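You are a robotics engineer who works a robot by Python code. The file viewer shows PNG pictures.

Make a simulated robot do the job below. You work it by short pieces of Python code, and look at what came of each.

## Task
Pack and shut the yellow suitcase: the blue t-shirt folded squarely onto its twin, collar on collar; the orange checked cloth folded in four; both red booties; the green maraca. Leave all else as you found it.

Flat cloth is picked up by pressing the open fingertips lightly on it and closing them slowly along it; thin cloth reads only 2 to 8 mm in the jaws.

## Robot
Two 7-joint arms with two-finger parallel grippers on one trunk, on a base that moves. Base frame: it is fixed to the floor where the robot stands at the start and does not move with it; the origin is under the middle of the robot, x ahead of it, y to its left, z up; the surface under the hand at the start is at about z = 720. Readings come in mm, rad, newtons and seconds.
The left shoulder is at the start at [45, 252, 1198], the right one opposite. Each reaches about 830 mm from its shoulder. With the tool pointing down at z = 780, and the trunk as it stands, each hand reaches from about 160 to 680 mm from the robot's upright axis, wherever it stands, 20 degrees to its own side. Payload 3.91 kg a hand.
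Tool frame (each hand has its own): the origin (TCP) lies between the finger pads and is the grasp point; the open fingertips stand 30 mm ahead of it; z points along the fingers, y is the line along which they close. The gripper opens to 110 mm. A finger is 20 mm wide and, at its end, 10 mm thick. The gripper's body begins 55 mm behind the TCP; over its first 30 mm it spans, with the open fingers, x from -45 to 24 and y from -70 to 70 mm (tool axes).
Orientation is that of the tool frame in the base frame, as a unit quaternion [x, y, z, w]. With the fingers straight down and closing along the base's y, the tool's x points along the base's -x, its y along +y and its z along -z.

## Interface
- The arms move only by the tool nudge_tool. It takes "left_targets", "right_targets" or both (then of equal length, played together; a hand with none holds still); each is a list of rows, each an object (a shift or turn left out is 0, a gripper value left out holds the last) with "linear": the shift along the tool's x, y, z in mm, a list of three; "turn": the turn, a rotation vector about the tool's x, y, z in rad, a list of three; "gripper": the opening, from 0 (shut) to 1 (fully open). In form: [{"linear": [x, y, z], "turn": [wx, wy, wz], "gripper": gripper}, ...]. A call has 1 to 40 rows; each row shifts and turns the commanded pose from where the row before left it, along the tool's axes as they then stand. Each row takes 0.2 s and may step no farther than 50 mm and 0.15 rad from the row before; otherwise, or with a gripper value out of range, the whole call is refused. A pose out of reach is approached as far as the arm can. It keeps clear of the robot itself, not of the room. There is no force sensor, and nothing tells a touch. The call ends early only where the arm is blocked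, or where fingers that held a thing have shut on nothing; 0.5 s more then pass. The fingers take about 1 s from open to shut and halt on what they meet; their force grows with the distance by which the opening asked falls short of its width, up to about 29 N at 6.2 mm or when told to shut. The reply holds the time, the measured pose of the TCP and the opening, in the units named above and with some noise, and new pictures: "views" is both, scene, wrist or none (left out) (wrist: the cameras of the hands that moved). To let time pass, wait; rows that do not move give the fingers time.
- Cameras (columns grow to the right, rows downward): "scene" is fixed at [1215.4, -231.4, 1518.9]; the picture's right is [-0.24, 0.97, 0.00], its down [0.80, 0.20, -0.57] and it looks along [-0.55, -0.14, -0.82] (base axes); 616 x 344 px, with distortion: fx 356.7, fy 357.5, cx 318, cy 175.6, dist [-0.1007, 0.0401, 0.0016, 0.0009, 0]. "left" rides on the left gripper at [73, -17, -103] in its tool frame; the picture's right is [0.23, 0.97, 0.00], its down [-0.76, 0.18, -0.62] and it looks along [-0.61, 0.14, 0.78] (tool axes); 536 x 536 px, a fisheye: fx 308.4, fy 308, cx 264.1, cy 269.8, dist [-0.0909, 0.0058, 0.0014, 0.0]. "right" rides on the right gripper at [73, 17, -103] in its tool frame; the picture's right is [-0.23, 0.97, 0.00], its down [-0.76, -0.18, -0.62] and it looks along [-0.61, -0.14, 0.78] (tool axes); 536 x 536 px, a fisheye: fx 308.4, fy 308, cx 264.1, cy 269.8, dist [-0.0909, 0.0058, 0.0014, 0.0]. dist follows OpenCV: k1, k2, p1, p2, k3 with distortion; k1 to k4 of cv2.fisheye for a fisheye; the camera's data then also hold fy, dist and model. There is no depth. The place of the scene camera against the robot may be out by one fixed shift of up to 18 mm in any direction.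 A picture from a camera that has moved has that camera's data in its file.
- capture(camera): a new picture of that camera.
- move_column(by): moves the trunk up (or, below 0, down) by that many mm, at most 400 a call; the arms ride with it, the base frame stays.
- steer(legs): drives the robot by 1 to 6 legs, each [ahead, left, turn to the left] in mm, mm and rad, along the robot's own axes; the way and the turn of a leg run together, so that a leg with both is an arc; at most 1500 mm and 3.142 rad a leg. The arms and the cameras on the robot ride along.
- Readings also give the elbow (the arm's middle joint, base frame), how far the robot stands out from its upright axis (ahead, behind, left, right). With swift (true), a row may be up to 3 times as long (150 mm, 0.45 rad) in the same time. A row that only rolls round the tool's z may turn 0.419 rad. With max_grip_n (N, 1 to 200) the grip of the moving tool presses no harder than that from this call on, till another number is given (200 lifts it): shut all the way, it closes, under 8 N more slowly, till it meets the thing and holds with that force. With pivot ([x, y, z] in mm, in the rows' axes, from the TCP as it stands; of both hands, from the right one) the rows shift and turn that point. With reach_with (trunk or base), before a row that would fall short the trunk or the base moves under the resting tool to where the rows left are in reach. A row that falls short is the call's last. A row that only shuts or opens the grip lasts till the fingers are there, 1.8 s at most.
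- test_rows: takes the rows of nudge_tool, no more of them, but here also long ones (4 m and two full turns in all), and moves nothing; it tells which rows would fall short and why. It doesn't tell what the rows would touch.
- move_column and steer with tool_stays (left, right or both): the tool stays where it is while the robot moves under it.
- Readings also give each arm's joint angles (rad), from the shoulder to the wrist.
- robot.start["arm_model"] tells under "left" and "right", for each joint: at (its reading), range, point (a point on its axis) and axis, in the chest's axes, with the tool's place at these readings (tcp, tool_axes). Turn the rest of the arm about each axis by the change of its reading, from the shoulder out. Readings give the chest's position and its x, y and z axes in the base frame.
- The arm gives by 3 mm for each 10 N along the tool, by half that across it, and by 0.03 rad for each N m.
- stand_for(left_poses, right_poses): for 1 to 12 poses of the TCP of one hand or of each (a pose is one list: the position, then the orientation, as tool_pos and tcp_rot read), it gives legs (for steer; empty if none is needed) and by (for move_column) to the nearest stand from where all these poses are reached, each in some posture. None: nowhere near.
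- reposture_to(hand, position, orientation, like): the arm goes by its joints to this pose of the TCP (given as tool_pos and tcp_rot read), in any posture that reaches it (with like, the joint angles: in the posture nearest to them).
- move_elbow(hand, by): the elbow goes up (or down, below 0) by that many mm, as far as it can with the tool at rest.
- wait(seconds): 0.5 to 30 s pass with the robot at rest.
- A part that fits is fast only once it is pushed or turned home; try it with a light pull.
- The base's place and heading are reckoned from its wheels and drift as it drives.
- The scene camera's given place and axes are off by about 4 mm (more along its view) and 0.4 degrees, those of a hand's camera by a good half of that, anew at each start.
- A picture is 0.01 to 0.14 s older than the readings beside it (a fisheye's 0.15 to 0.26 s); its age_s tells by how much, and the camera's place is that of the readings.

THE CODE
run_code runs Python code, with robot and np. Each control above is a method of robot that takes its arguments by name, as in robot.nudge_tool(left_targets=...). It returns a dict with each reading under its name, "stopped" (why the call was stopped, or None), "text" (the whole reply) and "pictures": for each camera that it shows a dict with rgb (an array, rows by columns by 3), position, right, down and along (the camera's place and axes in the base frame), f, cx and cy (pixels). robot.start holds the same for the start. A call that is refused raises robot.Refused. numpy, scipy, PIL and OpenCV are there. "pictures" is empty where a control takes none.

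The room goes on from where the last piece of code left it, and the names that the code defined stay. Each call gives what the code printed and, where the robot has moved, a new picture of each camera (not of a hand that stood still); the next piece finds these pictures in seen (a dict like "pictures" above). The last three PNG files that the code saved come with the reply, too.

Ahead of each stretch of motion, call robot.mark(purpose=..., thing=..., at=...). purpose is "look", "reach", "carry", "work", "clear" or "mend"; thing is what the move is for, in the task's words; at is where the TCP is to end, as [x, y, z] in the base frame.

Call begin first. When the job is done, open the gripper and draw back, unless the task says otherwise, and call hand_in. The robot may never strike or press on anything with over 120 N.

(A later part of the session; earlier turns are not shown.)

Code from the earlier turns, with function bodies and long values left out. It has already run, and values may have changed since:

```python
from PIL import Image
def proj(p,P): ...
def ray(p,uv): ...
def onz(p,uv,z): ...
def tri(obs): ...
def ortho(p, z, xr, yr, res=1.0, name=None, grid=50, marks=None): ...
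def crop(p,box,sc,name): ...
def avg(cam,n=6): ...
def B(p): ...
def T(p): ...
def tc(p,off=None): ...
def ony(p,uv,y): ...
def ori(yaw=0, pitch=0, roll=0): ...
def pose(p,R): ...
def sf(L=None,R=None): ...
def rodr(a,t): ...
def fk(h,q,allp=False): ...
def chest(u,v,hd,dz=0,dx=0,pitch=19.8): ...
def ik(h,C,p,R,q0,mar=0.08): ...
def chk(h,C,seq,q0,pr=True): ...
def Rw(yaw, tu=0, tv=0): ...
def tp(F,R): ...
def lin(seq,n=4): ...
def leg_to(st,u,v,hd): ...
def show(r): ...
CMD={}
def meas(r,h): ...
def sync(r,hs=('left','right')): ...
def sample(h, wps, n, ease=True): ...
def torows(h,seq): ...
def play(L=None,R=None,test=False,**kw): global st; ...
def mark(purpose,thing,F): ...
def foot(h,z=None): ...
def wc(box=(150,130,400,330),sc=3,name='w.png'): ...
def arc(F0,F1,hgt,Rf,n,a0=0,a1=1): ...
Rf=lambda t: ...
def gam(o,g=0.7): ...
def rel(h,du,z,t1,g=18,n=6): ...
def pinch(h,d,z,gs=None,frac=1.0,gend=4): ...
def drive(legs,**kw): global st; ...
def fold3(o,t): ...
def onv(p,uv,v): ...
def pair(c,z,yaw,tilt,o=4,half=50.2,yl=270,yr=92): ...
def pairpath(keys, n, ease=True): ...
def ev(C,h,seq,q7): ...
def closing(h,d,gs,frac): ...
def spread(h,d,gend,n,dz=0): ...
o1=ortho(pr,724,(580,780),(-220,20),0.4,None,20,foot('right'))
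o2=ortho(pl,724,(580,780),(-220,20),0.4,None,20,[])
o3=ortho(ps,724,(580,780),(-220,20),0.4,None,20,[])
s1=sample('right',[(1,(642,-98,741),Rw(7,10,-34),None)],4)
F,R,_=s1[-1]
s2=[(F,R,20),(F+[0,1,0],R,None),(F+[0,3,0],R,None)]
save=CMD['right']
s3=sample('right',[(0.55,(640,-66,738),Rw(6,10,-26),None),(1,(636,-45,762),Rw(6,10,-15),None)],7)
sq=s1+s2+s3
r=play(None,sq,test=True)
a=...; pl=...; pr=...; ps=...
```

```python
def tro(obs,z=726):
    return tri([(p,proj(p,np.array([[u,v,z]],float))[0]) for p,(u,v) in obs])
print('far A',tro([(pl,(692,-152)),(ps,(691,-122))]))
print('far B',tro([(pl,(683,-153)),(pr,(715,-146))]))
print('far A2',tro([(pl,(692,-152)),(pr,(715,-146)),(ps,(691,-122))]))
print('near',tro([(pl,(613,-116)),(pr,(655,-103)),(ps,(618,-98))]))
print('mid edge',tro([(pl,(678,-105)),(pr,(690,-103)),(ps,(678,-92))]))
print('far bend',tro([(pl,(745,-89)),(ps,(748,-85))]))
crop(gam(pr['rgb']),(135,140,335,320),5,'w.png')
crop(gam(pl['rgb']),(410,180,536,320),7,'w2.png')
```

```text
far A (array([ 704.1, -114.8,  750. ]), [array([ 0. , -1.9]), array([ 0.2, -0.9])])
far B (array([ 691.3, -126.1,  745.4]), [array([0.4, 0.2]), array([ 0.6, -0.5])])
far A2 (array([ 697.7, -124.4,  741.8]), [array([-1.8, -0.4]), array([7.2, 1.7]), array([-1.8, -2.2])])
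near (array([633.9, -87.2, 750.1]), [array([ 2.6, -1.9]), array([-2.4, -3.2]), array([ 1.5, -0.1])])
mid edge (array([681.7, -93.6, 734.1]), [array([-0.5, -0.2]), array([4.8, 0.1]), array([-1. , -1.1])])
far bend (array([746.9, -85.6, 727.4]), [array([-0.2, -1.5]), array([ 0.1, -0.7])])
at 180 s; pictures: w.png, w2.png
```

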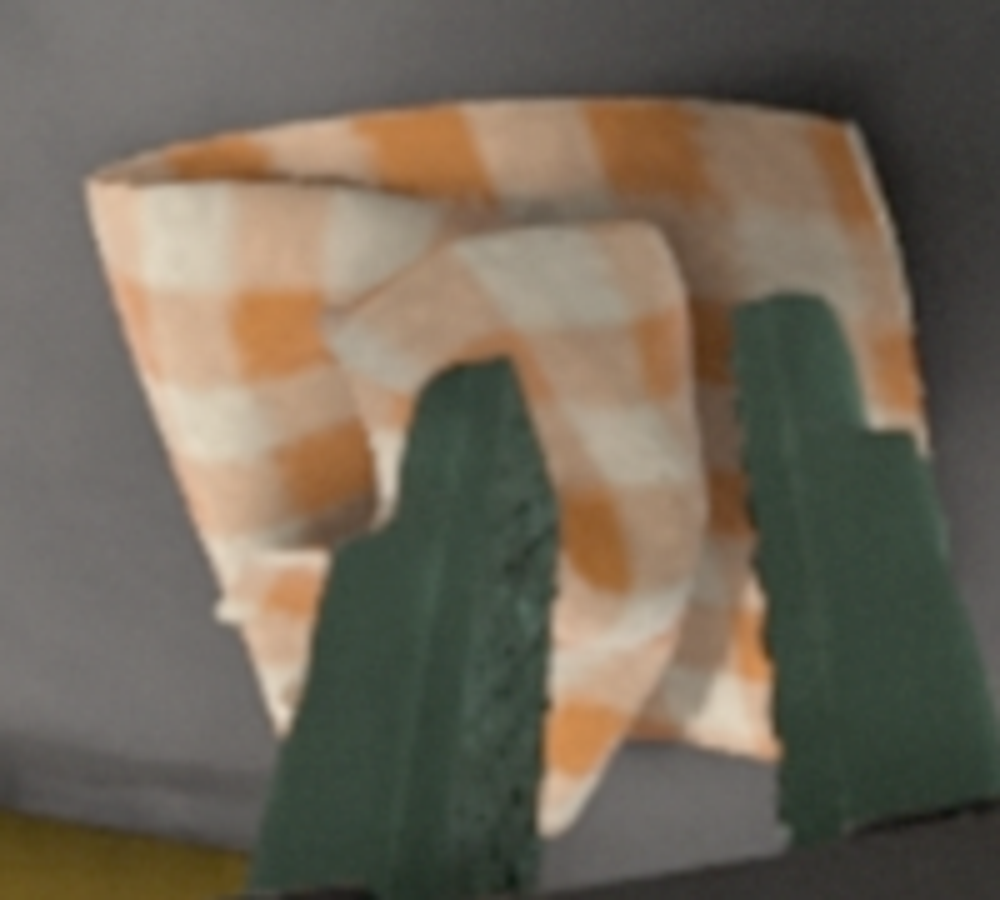

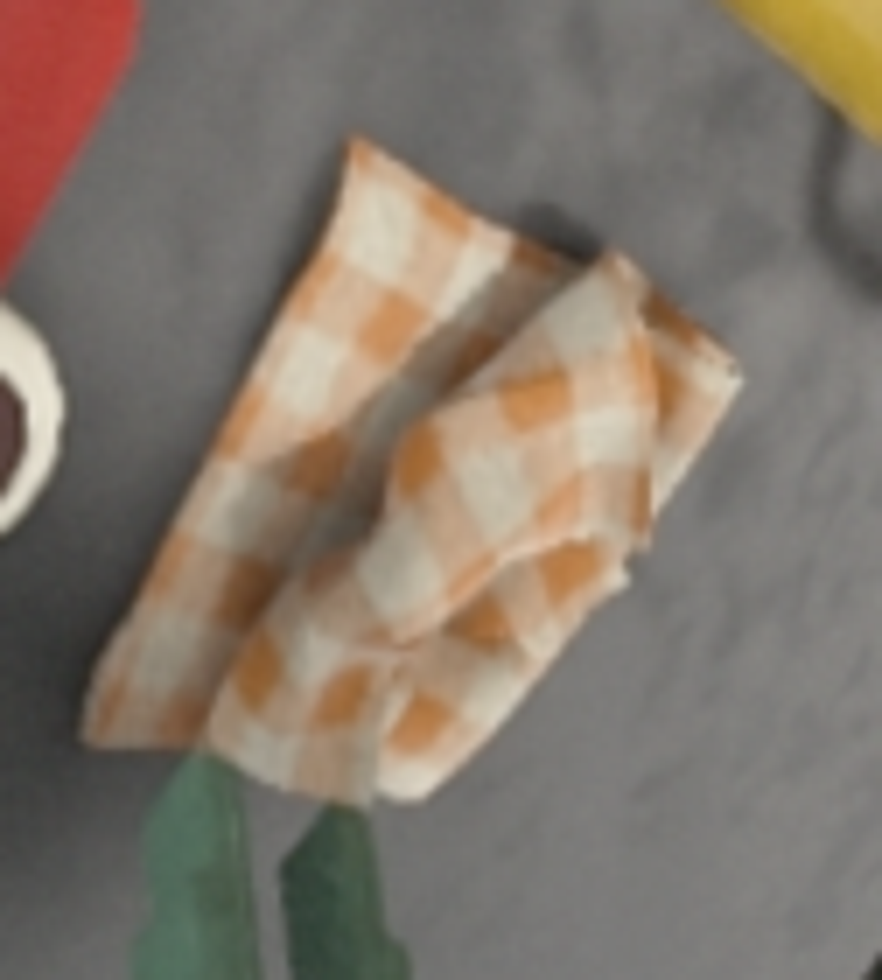

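```python
s1=sample('right',[(0.3,(645,-75,785),Rw(28,10,-4),30),(0.72,(662,-152,772),Rw(66,8,12),48),(1,(668,-146,741),Rw(76,6,18),52)],12)
save=CMD['right']; CMD['right']=[s1[-1][0],s1[-1][1],52]
s2=sample('right',[(0.5,(676,-100,737),Rw(78,6,18),62),(1,(680,-58,737),Rw(82,6,12),74)],9,ease=False)
CMD['right']=save
sq=s1+s2
r=play(None,sq,test=True)
def lookc(z=726,box=(305,125,395,205)):
    global a,ps,pr,pl
    a=avg('scene',4); ps=tc(a,(-4,-2,0))
    pr=tc(avg('right',3),(0,0,0)); pl=tc(avg('left',3),(0,0,0))
    Image.fromarray(gam(np.hstack([ortho(p,z,(580,780),(-200,40),0.4,None,20,foot('right') if p is pr else []) for p in (pr,pl,ps)]))).save('o1.png')
    crop(gam(a['rgb']),box,10,'s2.png')
if 'every row' in r['text']:
    mark('work','orange checked cloth',sq[-1][0]); play(None,sq)
    lookc()
```

```text
right 21 rows; max step 28.5 mm 0.181 rad
every row is in reach
right 21 rows; max step 28.5 mm 0.181 rad
Traceback (most recent call last):
  File "code88", line 15, in <module>
    mark('work','orange checked cloth',sq[-1][0]); play(None,sq)
                                                   ~~~~^^^^^^^^^
  File "code12", line 43, in play
    r=robot.nudge_tool(**args,**kw); st=r
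Refused: row 5 steps farther than a row can; nothing moved
at 180 s; pictures: scene
```

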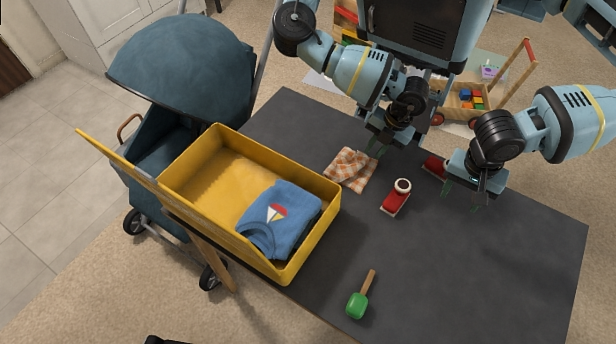

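```python
s1=sample('right',[(0.3,(645,-75,785),Rw(28,10,-4),30),(0.72,(662,-152,772),Rw(66,8,12),48),(1,(668,-146,741),Rw(76,6,18),52)],15)
sq=s1+s2
r=play(None,sq,test=True)
if 'every row' in r['text']:
    mark('work','orange checked cloth',sq[-1][0]); play(None,sq)
    lookc()
```

```text
right 24 rows; max step 23.1 mm 0.146 rad
every row is in reach
stopped: None t 185.6
left tip [719.9 199.9 849.4] open 58.3 z [ 0.  0. -1.] q [ 1.74  1.05 -1.76  1.98 -1.79  1.29  0.96] elb [ 528.  424. 1159.]
right tip [679.8 -57.7 737.3] open 74.5 z [ 0.1   0.21 -0.97] q [ 1.69  0.13 -2.09  1.68  1.07 -0.89  0.35] elb [ 664. -370. 1106.]
base [ 298.8 -101.7] -0.1 chest [ 323.7 -102.8 1204.2] [530.0, 280.0, 600.0, 330.0]
   right meas-cmd [-0.2  0.3  0.3] deg [ 0.  -0.1  0.2]
at 186 s; pictures: scene, right, o1.png, s2.png
```

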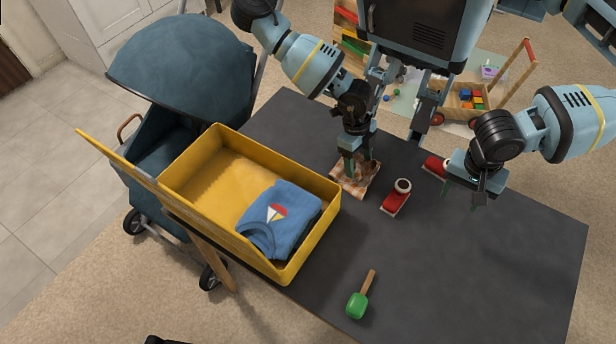

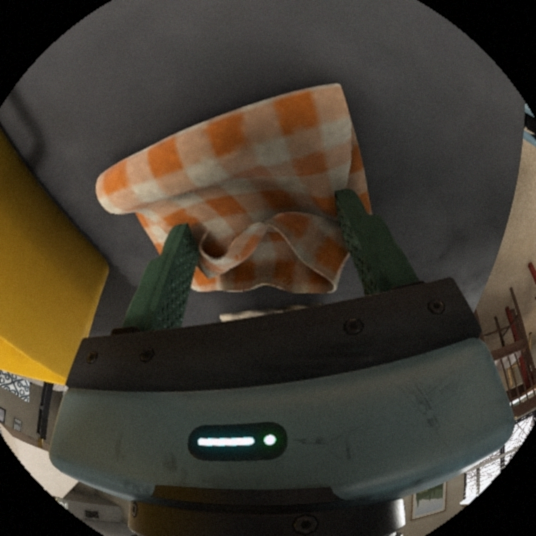

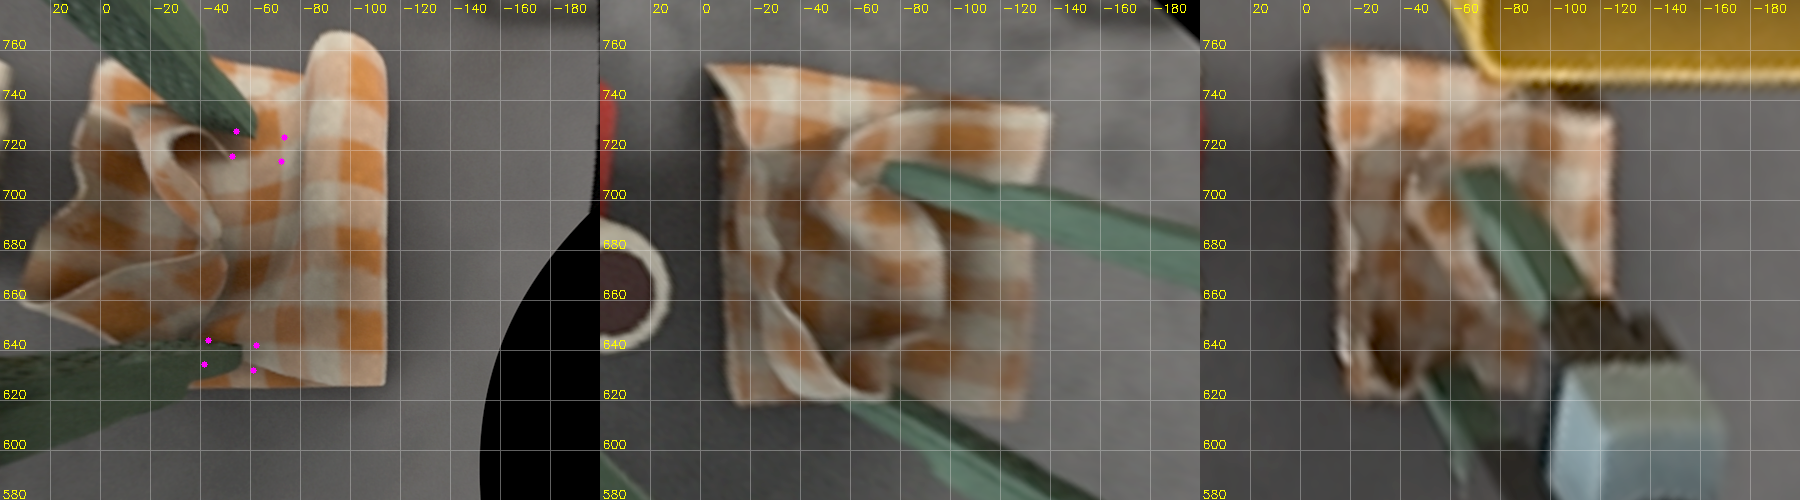

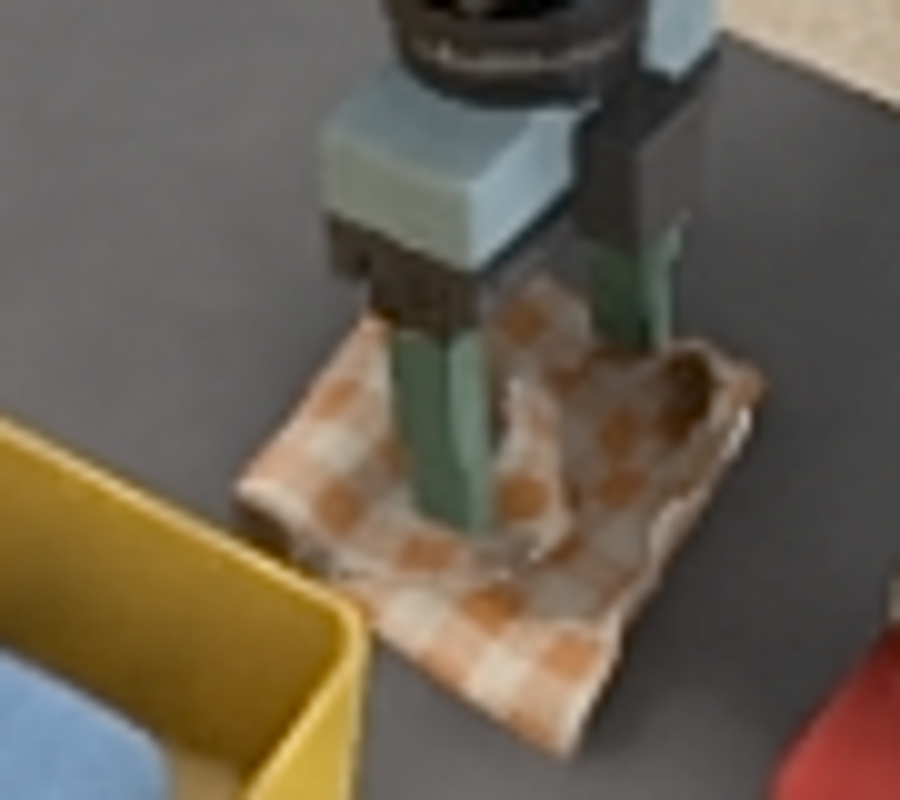

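```python
crop(gam(pr['rgb'],),(90,70,400,330),4,'w.png')
crop(gam(pl['rgb']),(400,170,536,320),7,'w2.png')
```

```text
at 186 s; pictures: w.png, w2.png
```

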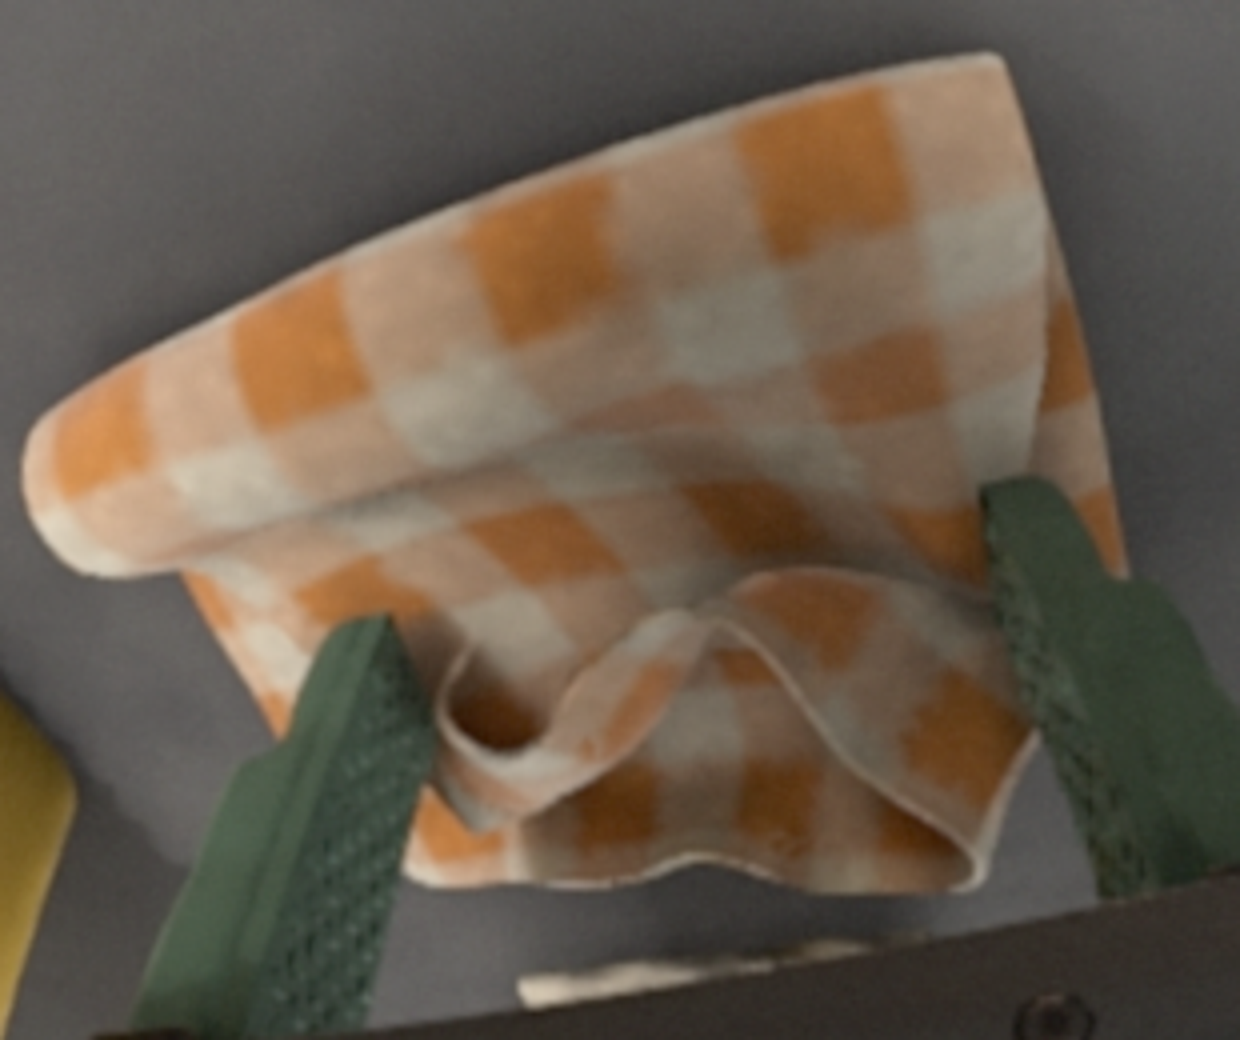

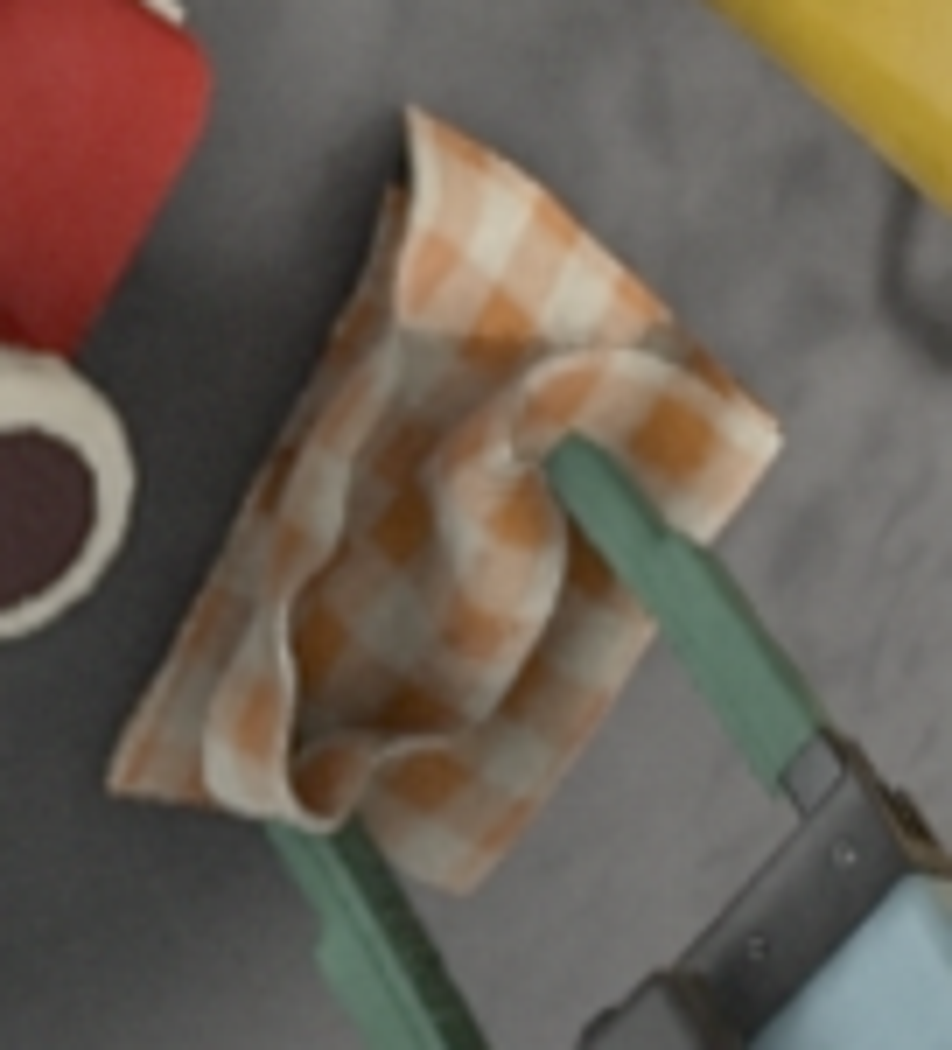

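```python
def dens(P,n=30):
    P=np.array(P,float); return np.vstack([np.linspace(P[i],P[i+1],n) for i in range(len(P)-1)])
def curve3(p1,c1,p2,c2):
    C2=dens(c2); out=[]
    for uv in c1:
        best=[]
        for w in C2:
            X,e=tri([(p1,np.array(uv)),(p2,w)]); best.append((np.abs(e).sum(),X,w))
        b=min(best,key=lambda x:x[0]); out.append(b); print(np.round(uv,0),b[1],round(b[0],1),b[2])
Rr=lambda P:[np.array(p)/4+(90,70) for p in P]
Ll=lambda P:[np.array(p)/7+(400,170) for p in P]
print('A edge'); curve3(pr,Rr([(410,875),(520,885),(620,880),(690,858),(800,890),(900,890),(975,875)]),pl,Ll([(410,105),(412,200),(398,300),(392,370),(350,470),(340,530),(290,610),(292,700),(292,790),(320,828)]))
print('Bm edge'); curve3(pr,Rr([(975,870),(900,815),(830,745),(770,660),(715,620),(670,615),(590,670),(540,750),(490,765),(440,720),(465,655)]),pl,Ll([(320,828),(350,800),(380,750),(440,740),(490,715),(530,650),(560,580),(560,510),(515,455),(520,400)]))
```

```text
A edge
[192. 289.] [754.8  -3.4 726.5] 1.5 [458.6 185. ]
[220. 291.] [729.   -8.1 736.9] 0.1 [457.2 210.4]
[245. 290.] [709.1 -11.2 742.1] 0.3 [453.5 228.8]
[262. 284.] [696.9 -13.1 741.9] 0.1 [449.9 238. ]
[290. 292.] [680.7  -9.8 749.1] 0.1 [444.1 252.8]
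[315. 292.] [665.3 -13.2 754.6] 0.0 [441.7 267.3]
[334. 289.] [653.9 -19.3 758.6] 0.3 [441.7 278.4]
Bm edge
[334. 288.] [652.8 -30.4 765.4] 0.0 [449.7 284.6]
[315. 274.] [660.4 -36.6 759.6] 0.0 [454.3 277.1]
[298. 256.] [665.3 -50.9 758.8] 0.2 [463.3 275.5]
[282. 235.] [668.7 -62.2 754.8] 0.2 [468.8 272.8]
[269. 225.] [673.2 -67.2 751.9] 0.2 [471.8 269.3]
[258. 224.] [678.1 -68.5 750.8] 0.1 [473.9 265.7]
[238. 238.] [689.  -65.1 752.6] 0.0 [477.3 259.1]
[225. 258.] [698.1 -58.6 756.7] 0.2 [479.6 253.9]
[212. 261.] [711.1 -49.1 748.1] 0.0 [476.7 238.8]
[200. 250.] [720.3 -48.2 736.6] 3.0 [474.3 227.1]
[206. 234.] [714.7 -54.7 731.8] 0.0 [474.  229.9]
at 186 s; pictures: none, as the robot has not moved
```

```python
sq=sample('right',[(0.3,(679,-64,778),Rw(78,6,10),78),(1,(678,-42,782),Rw(0,10,0),84)],16)
r=play(None,sq,test=True)
if 'every row' in r['text']:
    mark('mend','orange checked cloth',sq[-1][0]); play(None,sq)
    lookc()
    crop(gam(pl['rgb']),(400,170,536,320),7,'w2.png')
```

```text
right 16 rows; max step 9.6 mm 0.156 rad
every row is in reach
right 16 rows; max step 9.6 mm 0.156 rad
Traceback (most recent call last):
  File "code92", line 5, in <module>
    mark('mend','orange checked cloth',sq[-1][0]); play(None,sq)
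                                                   ~~~~^^^^^^^^^
  File "code12", line 43, in play
    r=robot.nudge_tool(**args,**kw); st=r
Refused: row 9 steps farther than a row can; nothing moved
at 186 s; pictures: scene
```

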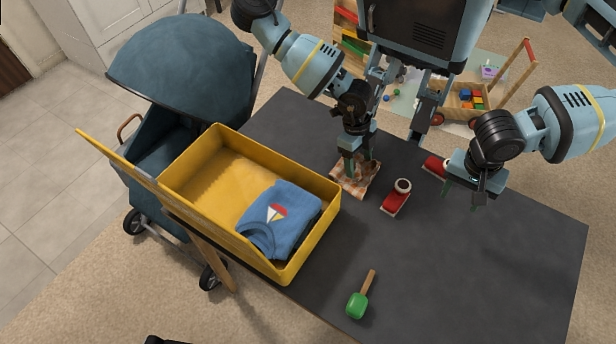

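```python
def steps(h,sq):
    rows,_=torows(h,sq); return max(np.linalg.norm(r['linear']) for r in rows),max(np.linalg.norm(r['turn']) for r in rows)
def auto(h,wps,n,ease=True,lim=48):
    while True:
        sq=sample(h,wps,n,ease); ml,mt=steps(h,sq)
        if ml<=lim and mt<=0.148: return sq
        n+=1
sq=auto('right',[(0.3,(679,-64,778),Rw(78,6,10),78),(1,(678,-42,782),Rw(0,10,0),84)],14)
r=play(None,sq,test=True)
if 'every row' in r['text']:
    mark('mend','orange checked cloth',sq[-1][0]); play(None,sq)
    lookc()
    crop(gam(pl['rgb']),(400,170,536,320),7,'w2.png')
```

```text
right 17 rows; max step 9.0 mm 0.147 rad
every row is in reach
stopped: None t 189.4
left tip [719.9 200.1 849.4] open 58.3 z [ 0.  0. -1.] q [ 1.74  1.05 -1.76  1.98 -1.79  1.29  0.96] elb [ 528.  424. 1159.]
right tip [678.4 -42.1 781.9] open 83.5 z [ 0.17 -0.01 -0.98] q [ 1.57  0.04 -1.83  1.67  1.02 -1.38  1.75] elb [ 655. -338. 1078.]
base [ 298.8 -101.7] -0.1 chest [ 323.4 -102.4 1204.7] [530.0, 280.0, 600.0, 320.0]
   right meas-cmd [ 0.4 -0.1 -0.1] deg [-0.3 -0.1 -0.3]
at 189 s; pictures: scene, right, o1.png, s2.png, w2.png
```

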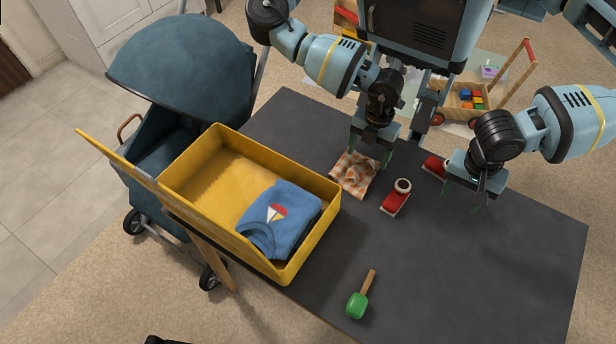

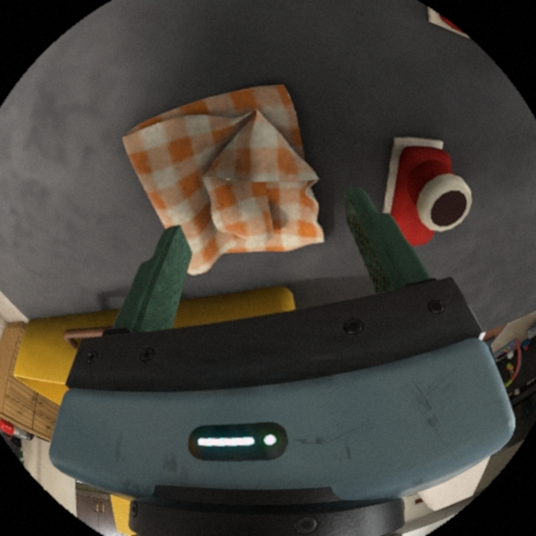

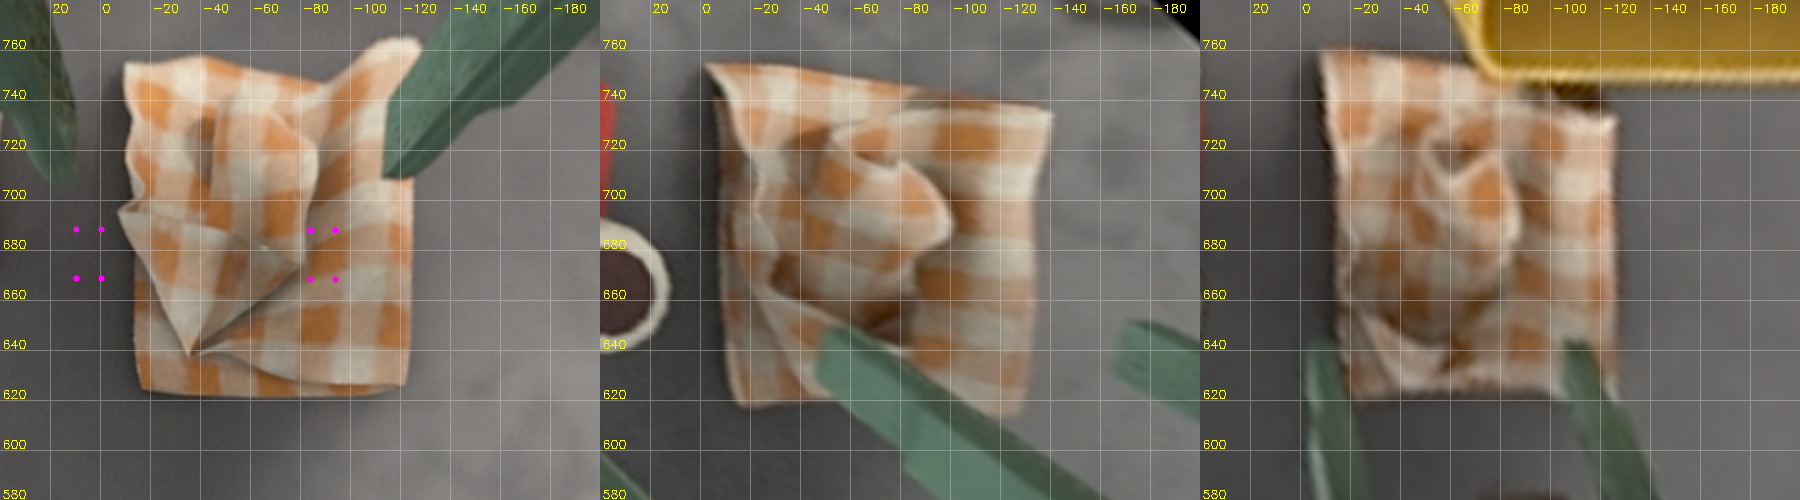

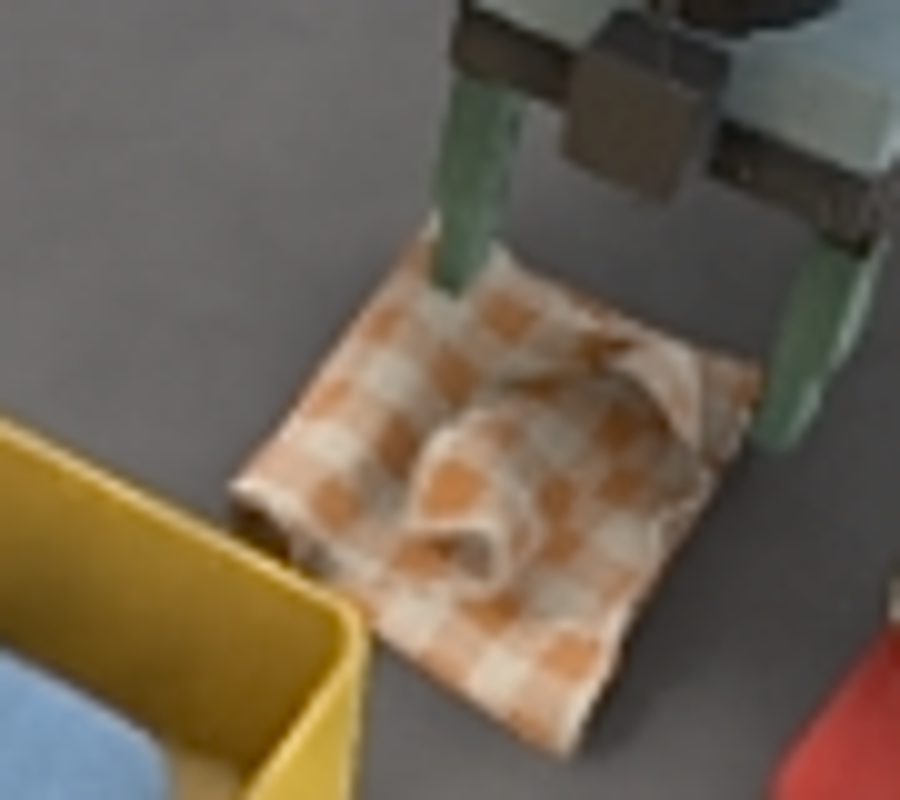

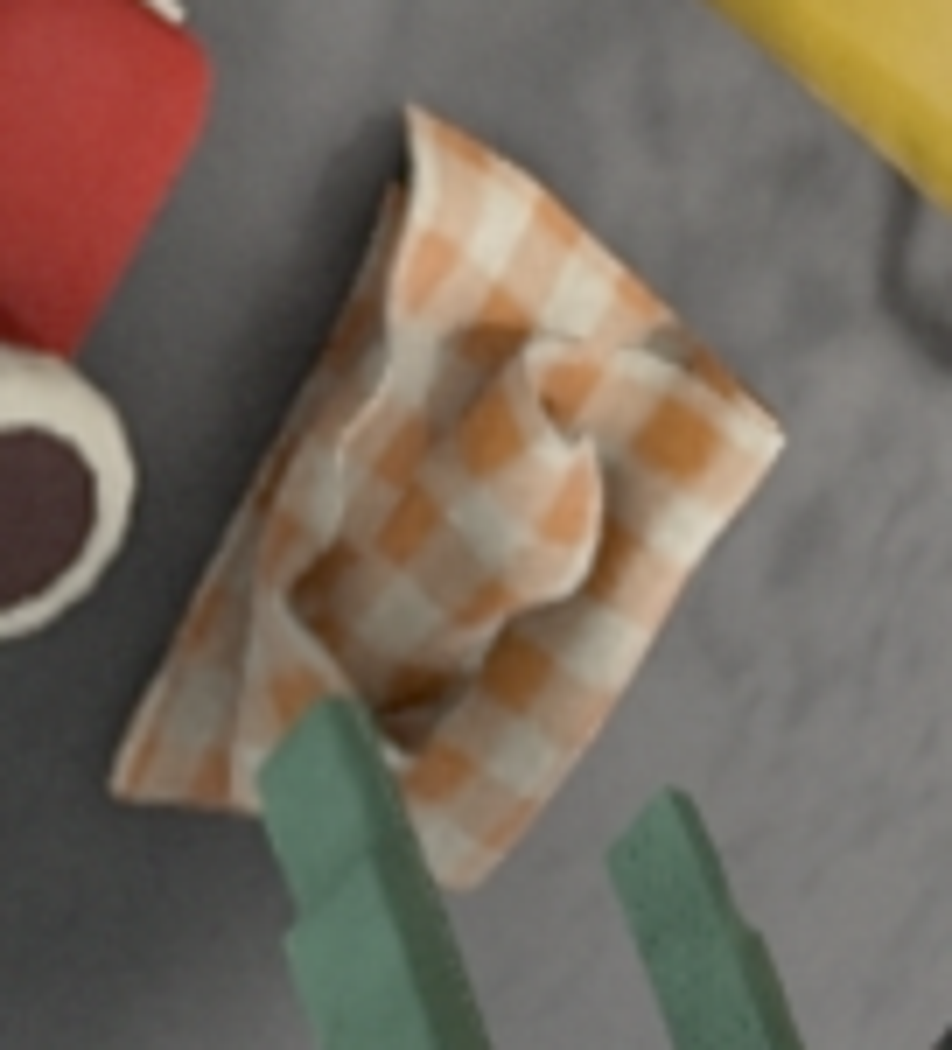

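```python
crop(gam(pr['rgb'],),(110,70,350,290),5,'w.png')
```

```text
at 189 s; pictures: w.png
```

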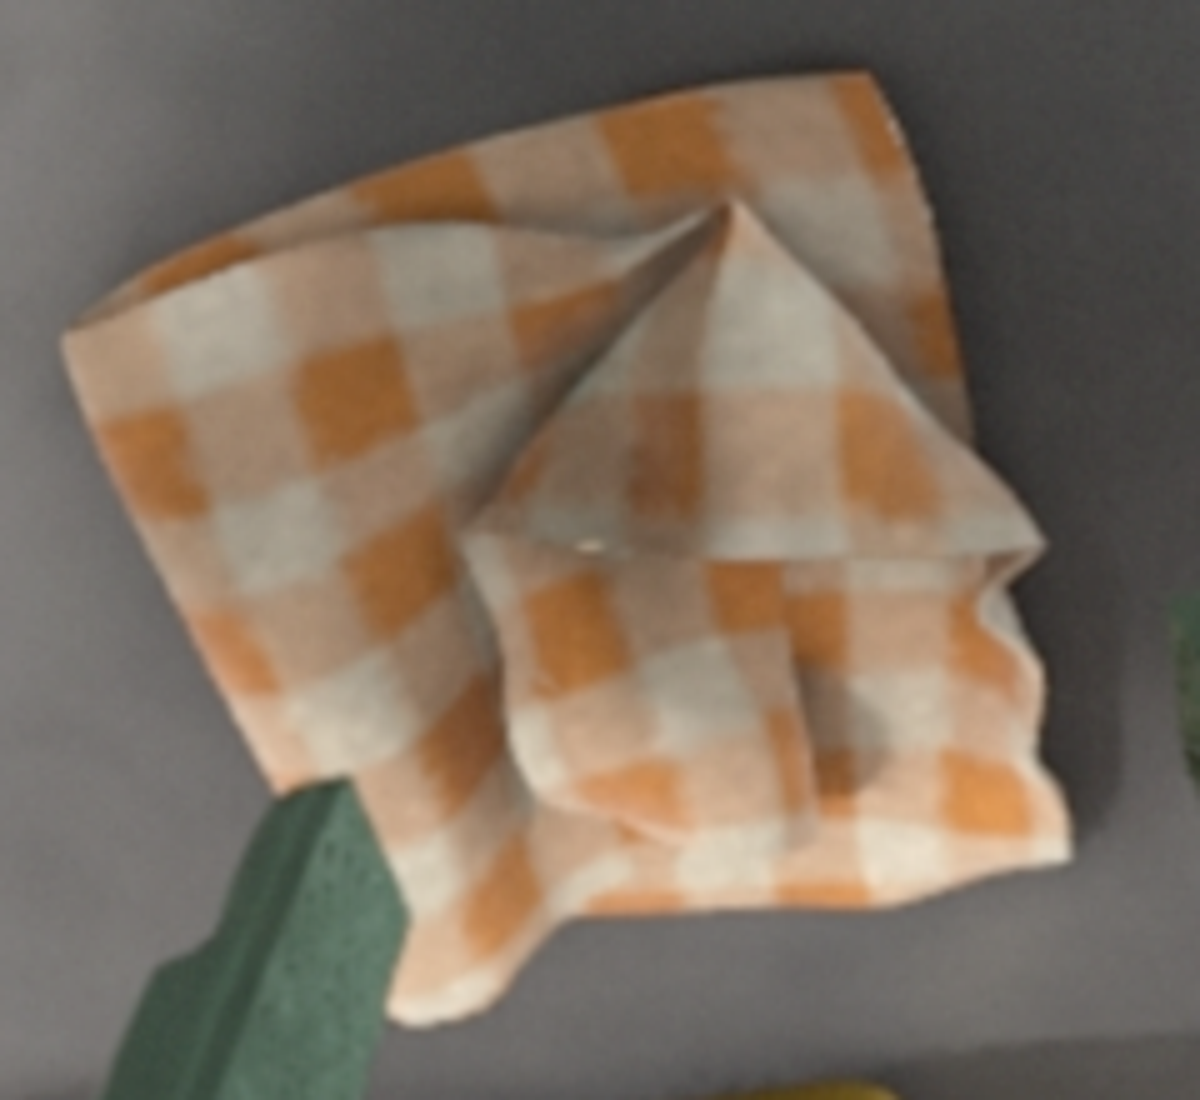

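```python
Rr=lambda P:[np.array(p)/5+(110,70) for p in P]
print('A edge'); curve3(pr,Rr([(1070,858),(1065,800),(1035,750),(1040,680),(995,600),(1045,545),(900,555),(750,560)]),pl,Ll([(408,105),(412,200),(392,300),(385,385),(345,440),(338,530),(285,595),(335,675),(400,760)]))
print('Bm edge'); curve3(pr,Rr([(465,535),(495,620),(505,710),(535,790),(620,820),(700,840),(810,840)]),pl,Ll([(410,760),(470,690),(500,620),(560,595),(595,550),(597,470),(575,440),(540,395),(527,345)]))
print('tip',tri([(pr,Rr([(735,200)])[0]),(ps,np.array([600,340])/10+(305,125))]))
print('far crease',tri([(pr,Rr([(400,1015)])[0]),(pl,Ll([(783,435)])[0]),(ps,np.array([233,487])/10+(305,125))]))
print('near crease',tri([(pr,Rr([(63,340)])[0]),(pl,Ll([(465,890)])[0])]))
print('near left',tri([(pr,Rr([(868,72)])[0]),(pl,Ll([(112,795)])[0])]))
```

```text
A edge
[324. 242.] [755.   -7.7 723.5] 6.2 [458.3 185. ]
[323. 230.] [739.1  -9.4 729.8] 0.0 [458.6 200. ]
[317. 220.] [728.1 -12.8 730.1] 0.0 [456.7 209.4]
[318. 206.] [673.9 -14.8 783.4] 0.0 [457.1 278.6]
[309. 190.] [695.3 -15.3 737.8] 0.0 [448.9 237.7]
[319. 179.] [681.6  -8.9 748. ] 0.0 [443.6 251.5]
[290. 181.] [695.3 -26.2 722.8] 0.0 [449.3 232.9]
[260. 182.] [707.9 -49.4 695.6] 0.0 [455.6 217.9]
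Bm edge
[203. 177.] [671.  -78.4 733.3] 0.2 [469.5 263.1]
[209. 194.] [683.1 -78.2 736.3] 0.2 [475.  257.1]
[211. 212.] [711.2 -88.7 716.5] 0.0 [482.  232.6]
[217. 228.] [703.4 -78.  745.8] 3.6 [485.  248.6]
[234. 234.] [706.1 -67.3 753.4] 0.9 [485.  248.6]
[250. 238.] [718.4 -60.2 746.7] 0.1 [484.1 235.5]
[272. 238.] [701.3 -42.6 769.7] 0.1 [478.5 255.6]
tip (array([639.1, -47.7, 732.1]), [array([-21. ,   9.8]), array([4.5, 1.7])])
far crease (array([ 742.3, -116.4,  743.6]), [array([-1.4, -1.2]), array([ 1.1, -1.7]), array([ 0.7, -0.4])])
near crease (array([ 622.6, -112.3,  738.9]), [array([ 1.6, -2.8]), array([1.2, 0. ])])
near left (array([621.9, -15. , 730.7]), [array([ 2.3, -3.3]), array([ 1.8, -0.7])])
at 189 s; pictures: none, as the robot has not moved
```

```python
sq=auto('right',[(0.55,(704,-104,770),Rw(0,2,0),14),(1,(708,-108,723),Rw(0,0,0),12)],9)
sq+= [(sq[-1][0],sq[-1][1],None)]
r=play(None,sq,test=True)
if 'every row' in r['text']:
    mark('mend','orange checked cloth',sq[-1][0]); play(None,sq)
    lookc()
```

```text
right 10 rows; max step 18.1 mm 0.035 rad
every row is in reach
stopped: None t 191.7
left tip [719.7 200.  849.3] open 58.3 z [ 0.  0. -1.] q [ 1.74  1.05 -1.76  1.98 -1.79  1.29  0.96] elb [ 528.  424. 1159.]
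right tip [ 709.  -107.4  724.4] open 11.0 z [ 0.01 -0.   -1.  ] q [ 1.51  0.19 -1.84  1.51  1.16 -1.23  1.45] elb [ 645. -387. 1059.]
base [ 298.8 -101.7] -0.1 chest [ 323.3 -102.6 1204.4] [520.0, 280.0, 600.0, 350.0]
   right meas-cmd [1.  0.6 1.4] deg [-0.1 -0.4  0.2]
at 192 s; pictures: scene, right, o1.png, s2.png
```

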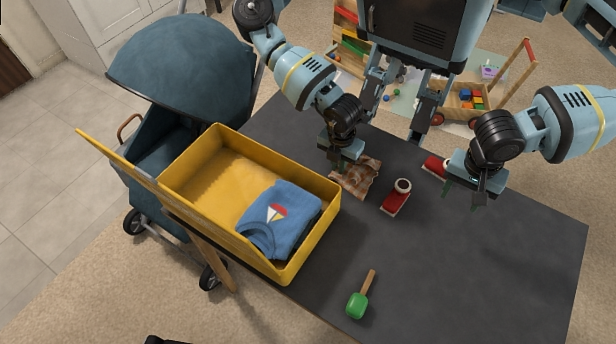

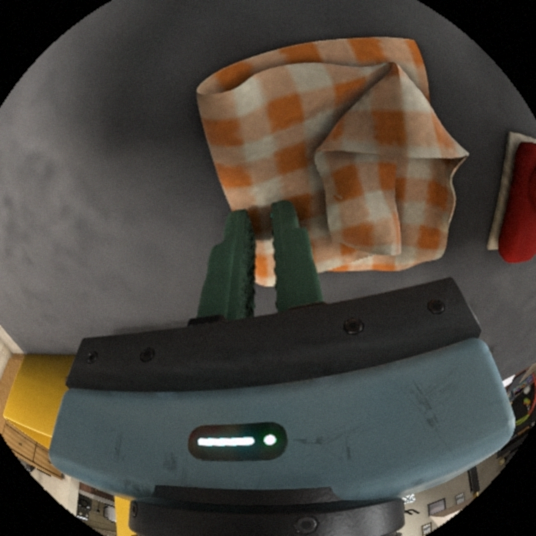

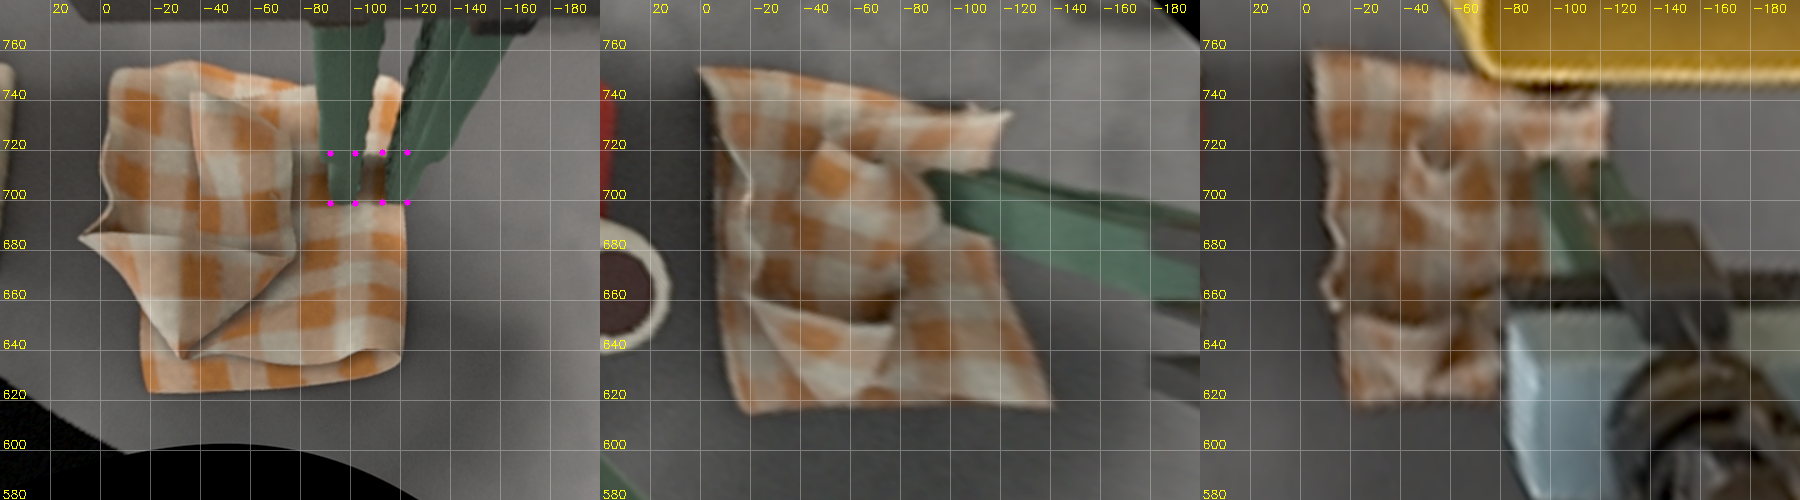

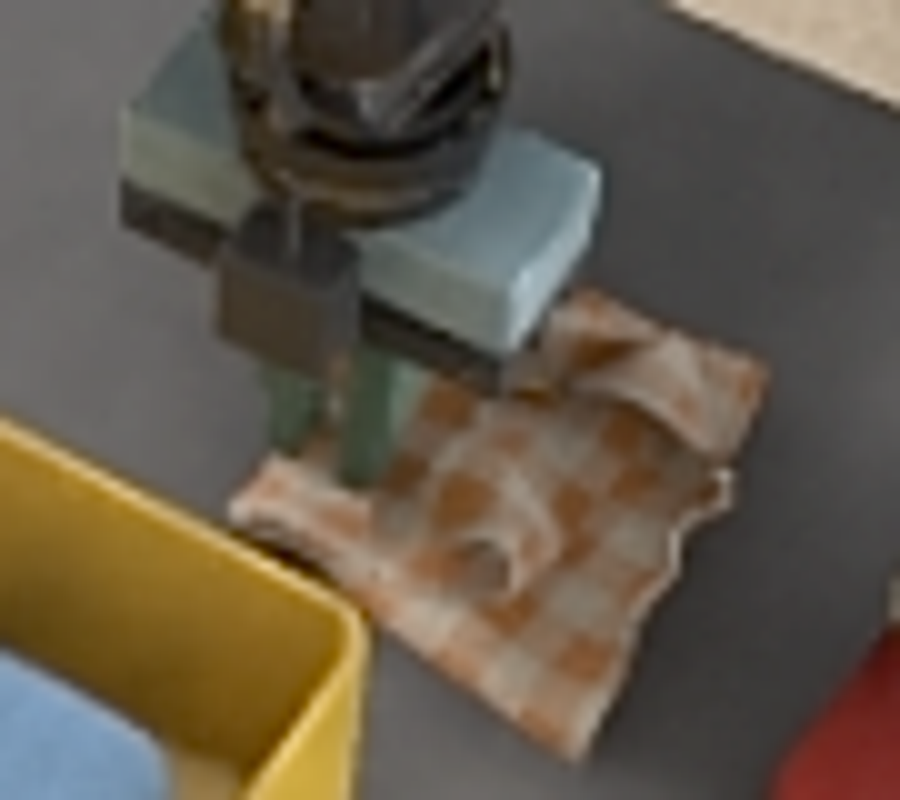

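```python
def spread2(h,R,side,gend,n,dz=0):
    # pin finger (at tool y*side) stays; the other slides away; R may tilt slightly about the pin
    F,R0,g=CMD[h]; pin=F+R0[:,1]*side*(g/2+5)+[0,0,dz]; out=[]; prev=None
    for gi in list(np.linspace(g,gend,n+1)[1:])+[gend]:
        out.append((pin-R[:,1]*side*(gi/2+5),R,prev)); prev=float(gi)
    return out
print(CMD['right'][1][:,1])
sq=spread2('right',Rw(0,0,1.5),-1,110,12,dz=-0.8)
r=play(None,sq,test=True)
if 'every row' in r['text']:
    mark('mend','orange checked cloth',sq[-1][0]); play(None,sq)
    lookc(); crop(gam(pl['rgb']),(400,170,536,320),7,'w2.png')
```

```text
[0. 1. 0.]
right 13 rows; max step 4.1 mm 0.026 rad
every row is in reach
stopped: None t 194.4
left tip [719.9 200.2 849.5] open 58.3 z [ 0.  0. -1.] q [ 1.74  1.05 -1.76  1.98 -1.79  1.29  0.96] elb [ 528.  424. 1159.]
right tip [709.  -59.3 723.9] open 109.9 z [ 0.    0.03 -1.  ] q [ 1.48  0.07 -1.8   1.39  1.17 -1.23  1.44] elb [ 643. -348. 1050.]
base [ 298.8 -101.7] -0.1 chest [ 323.6 -102.3 1204.4] [530.0, 280.0, 600.0, 320.0]
   right meas-cmd [ 1.  -0.3  0.1] deg [ 0.1 -0.1  0.1]
at 195 s; pictures: scene, right, o1.png, s2.png, w2.png
```

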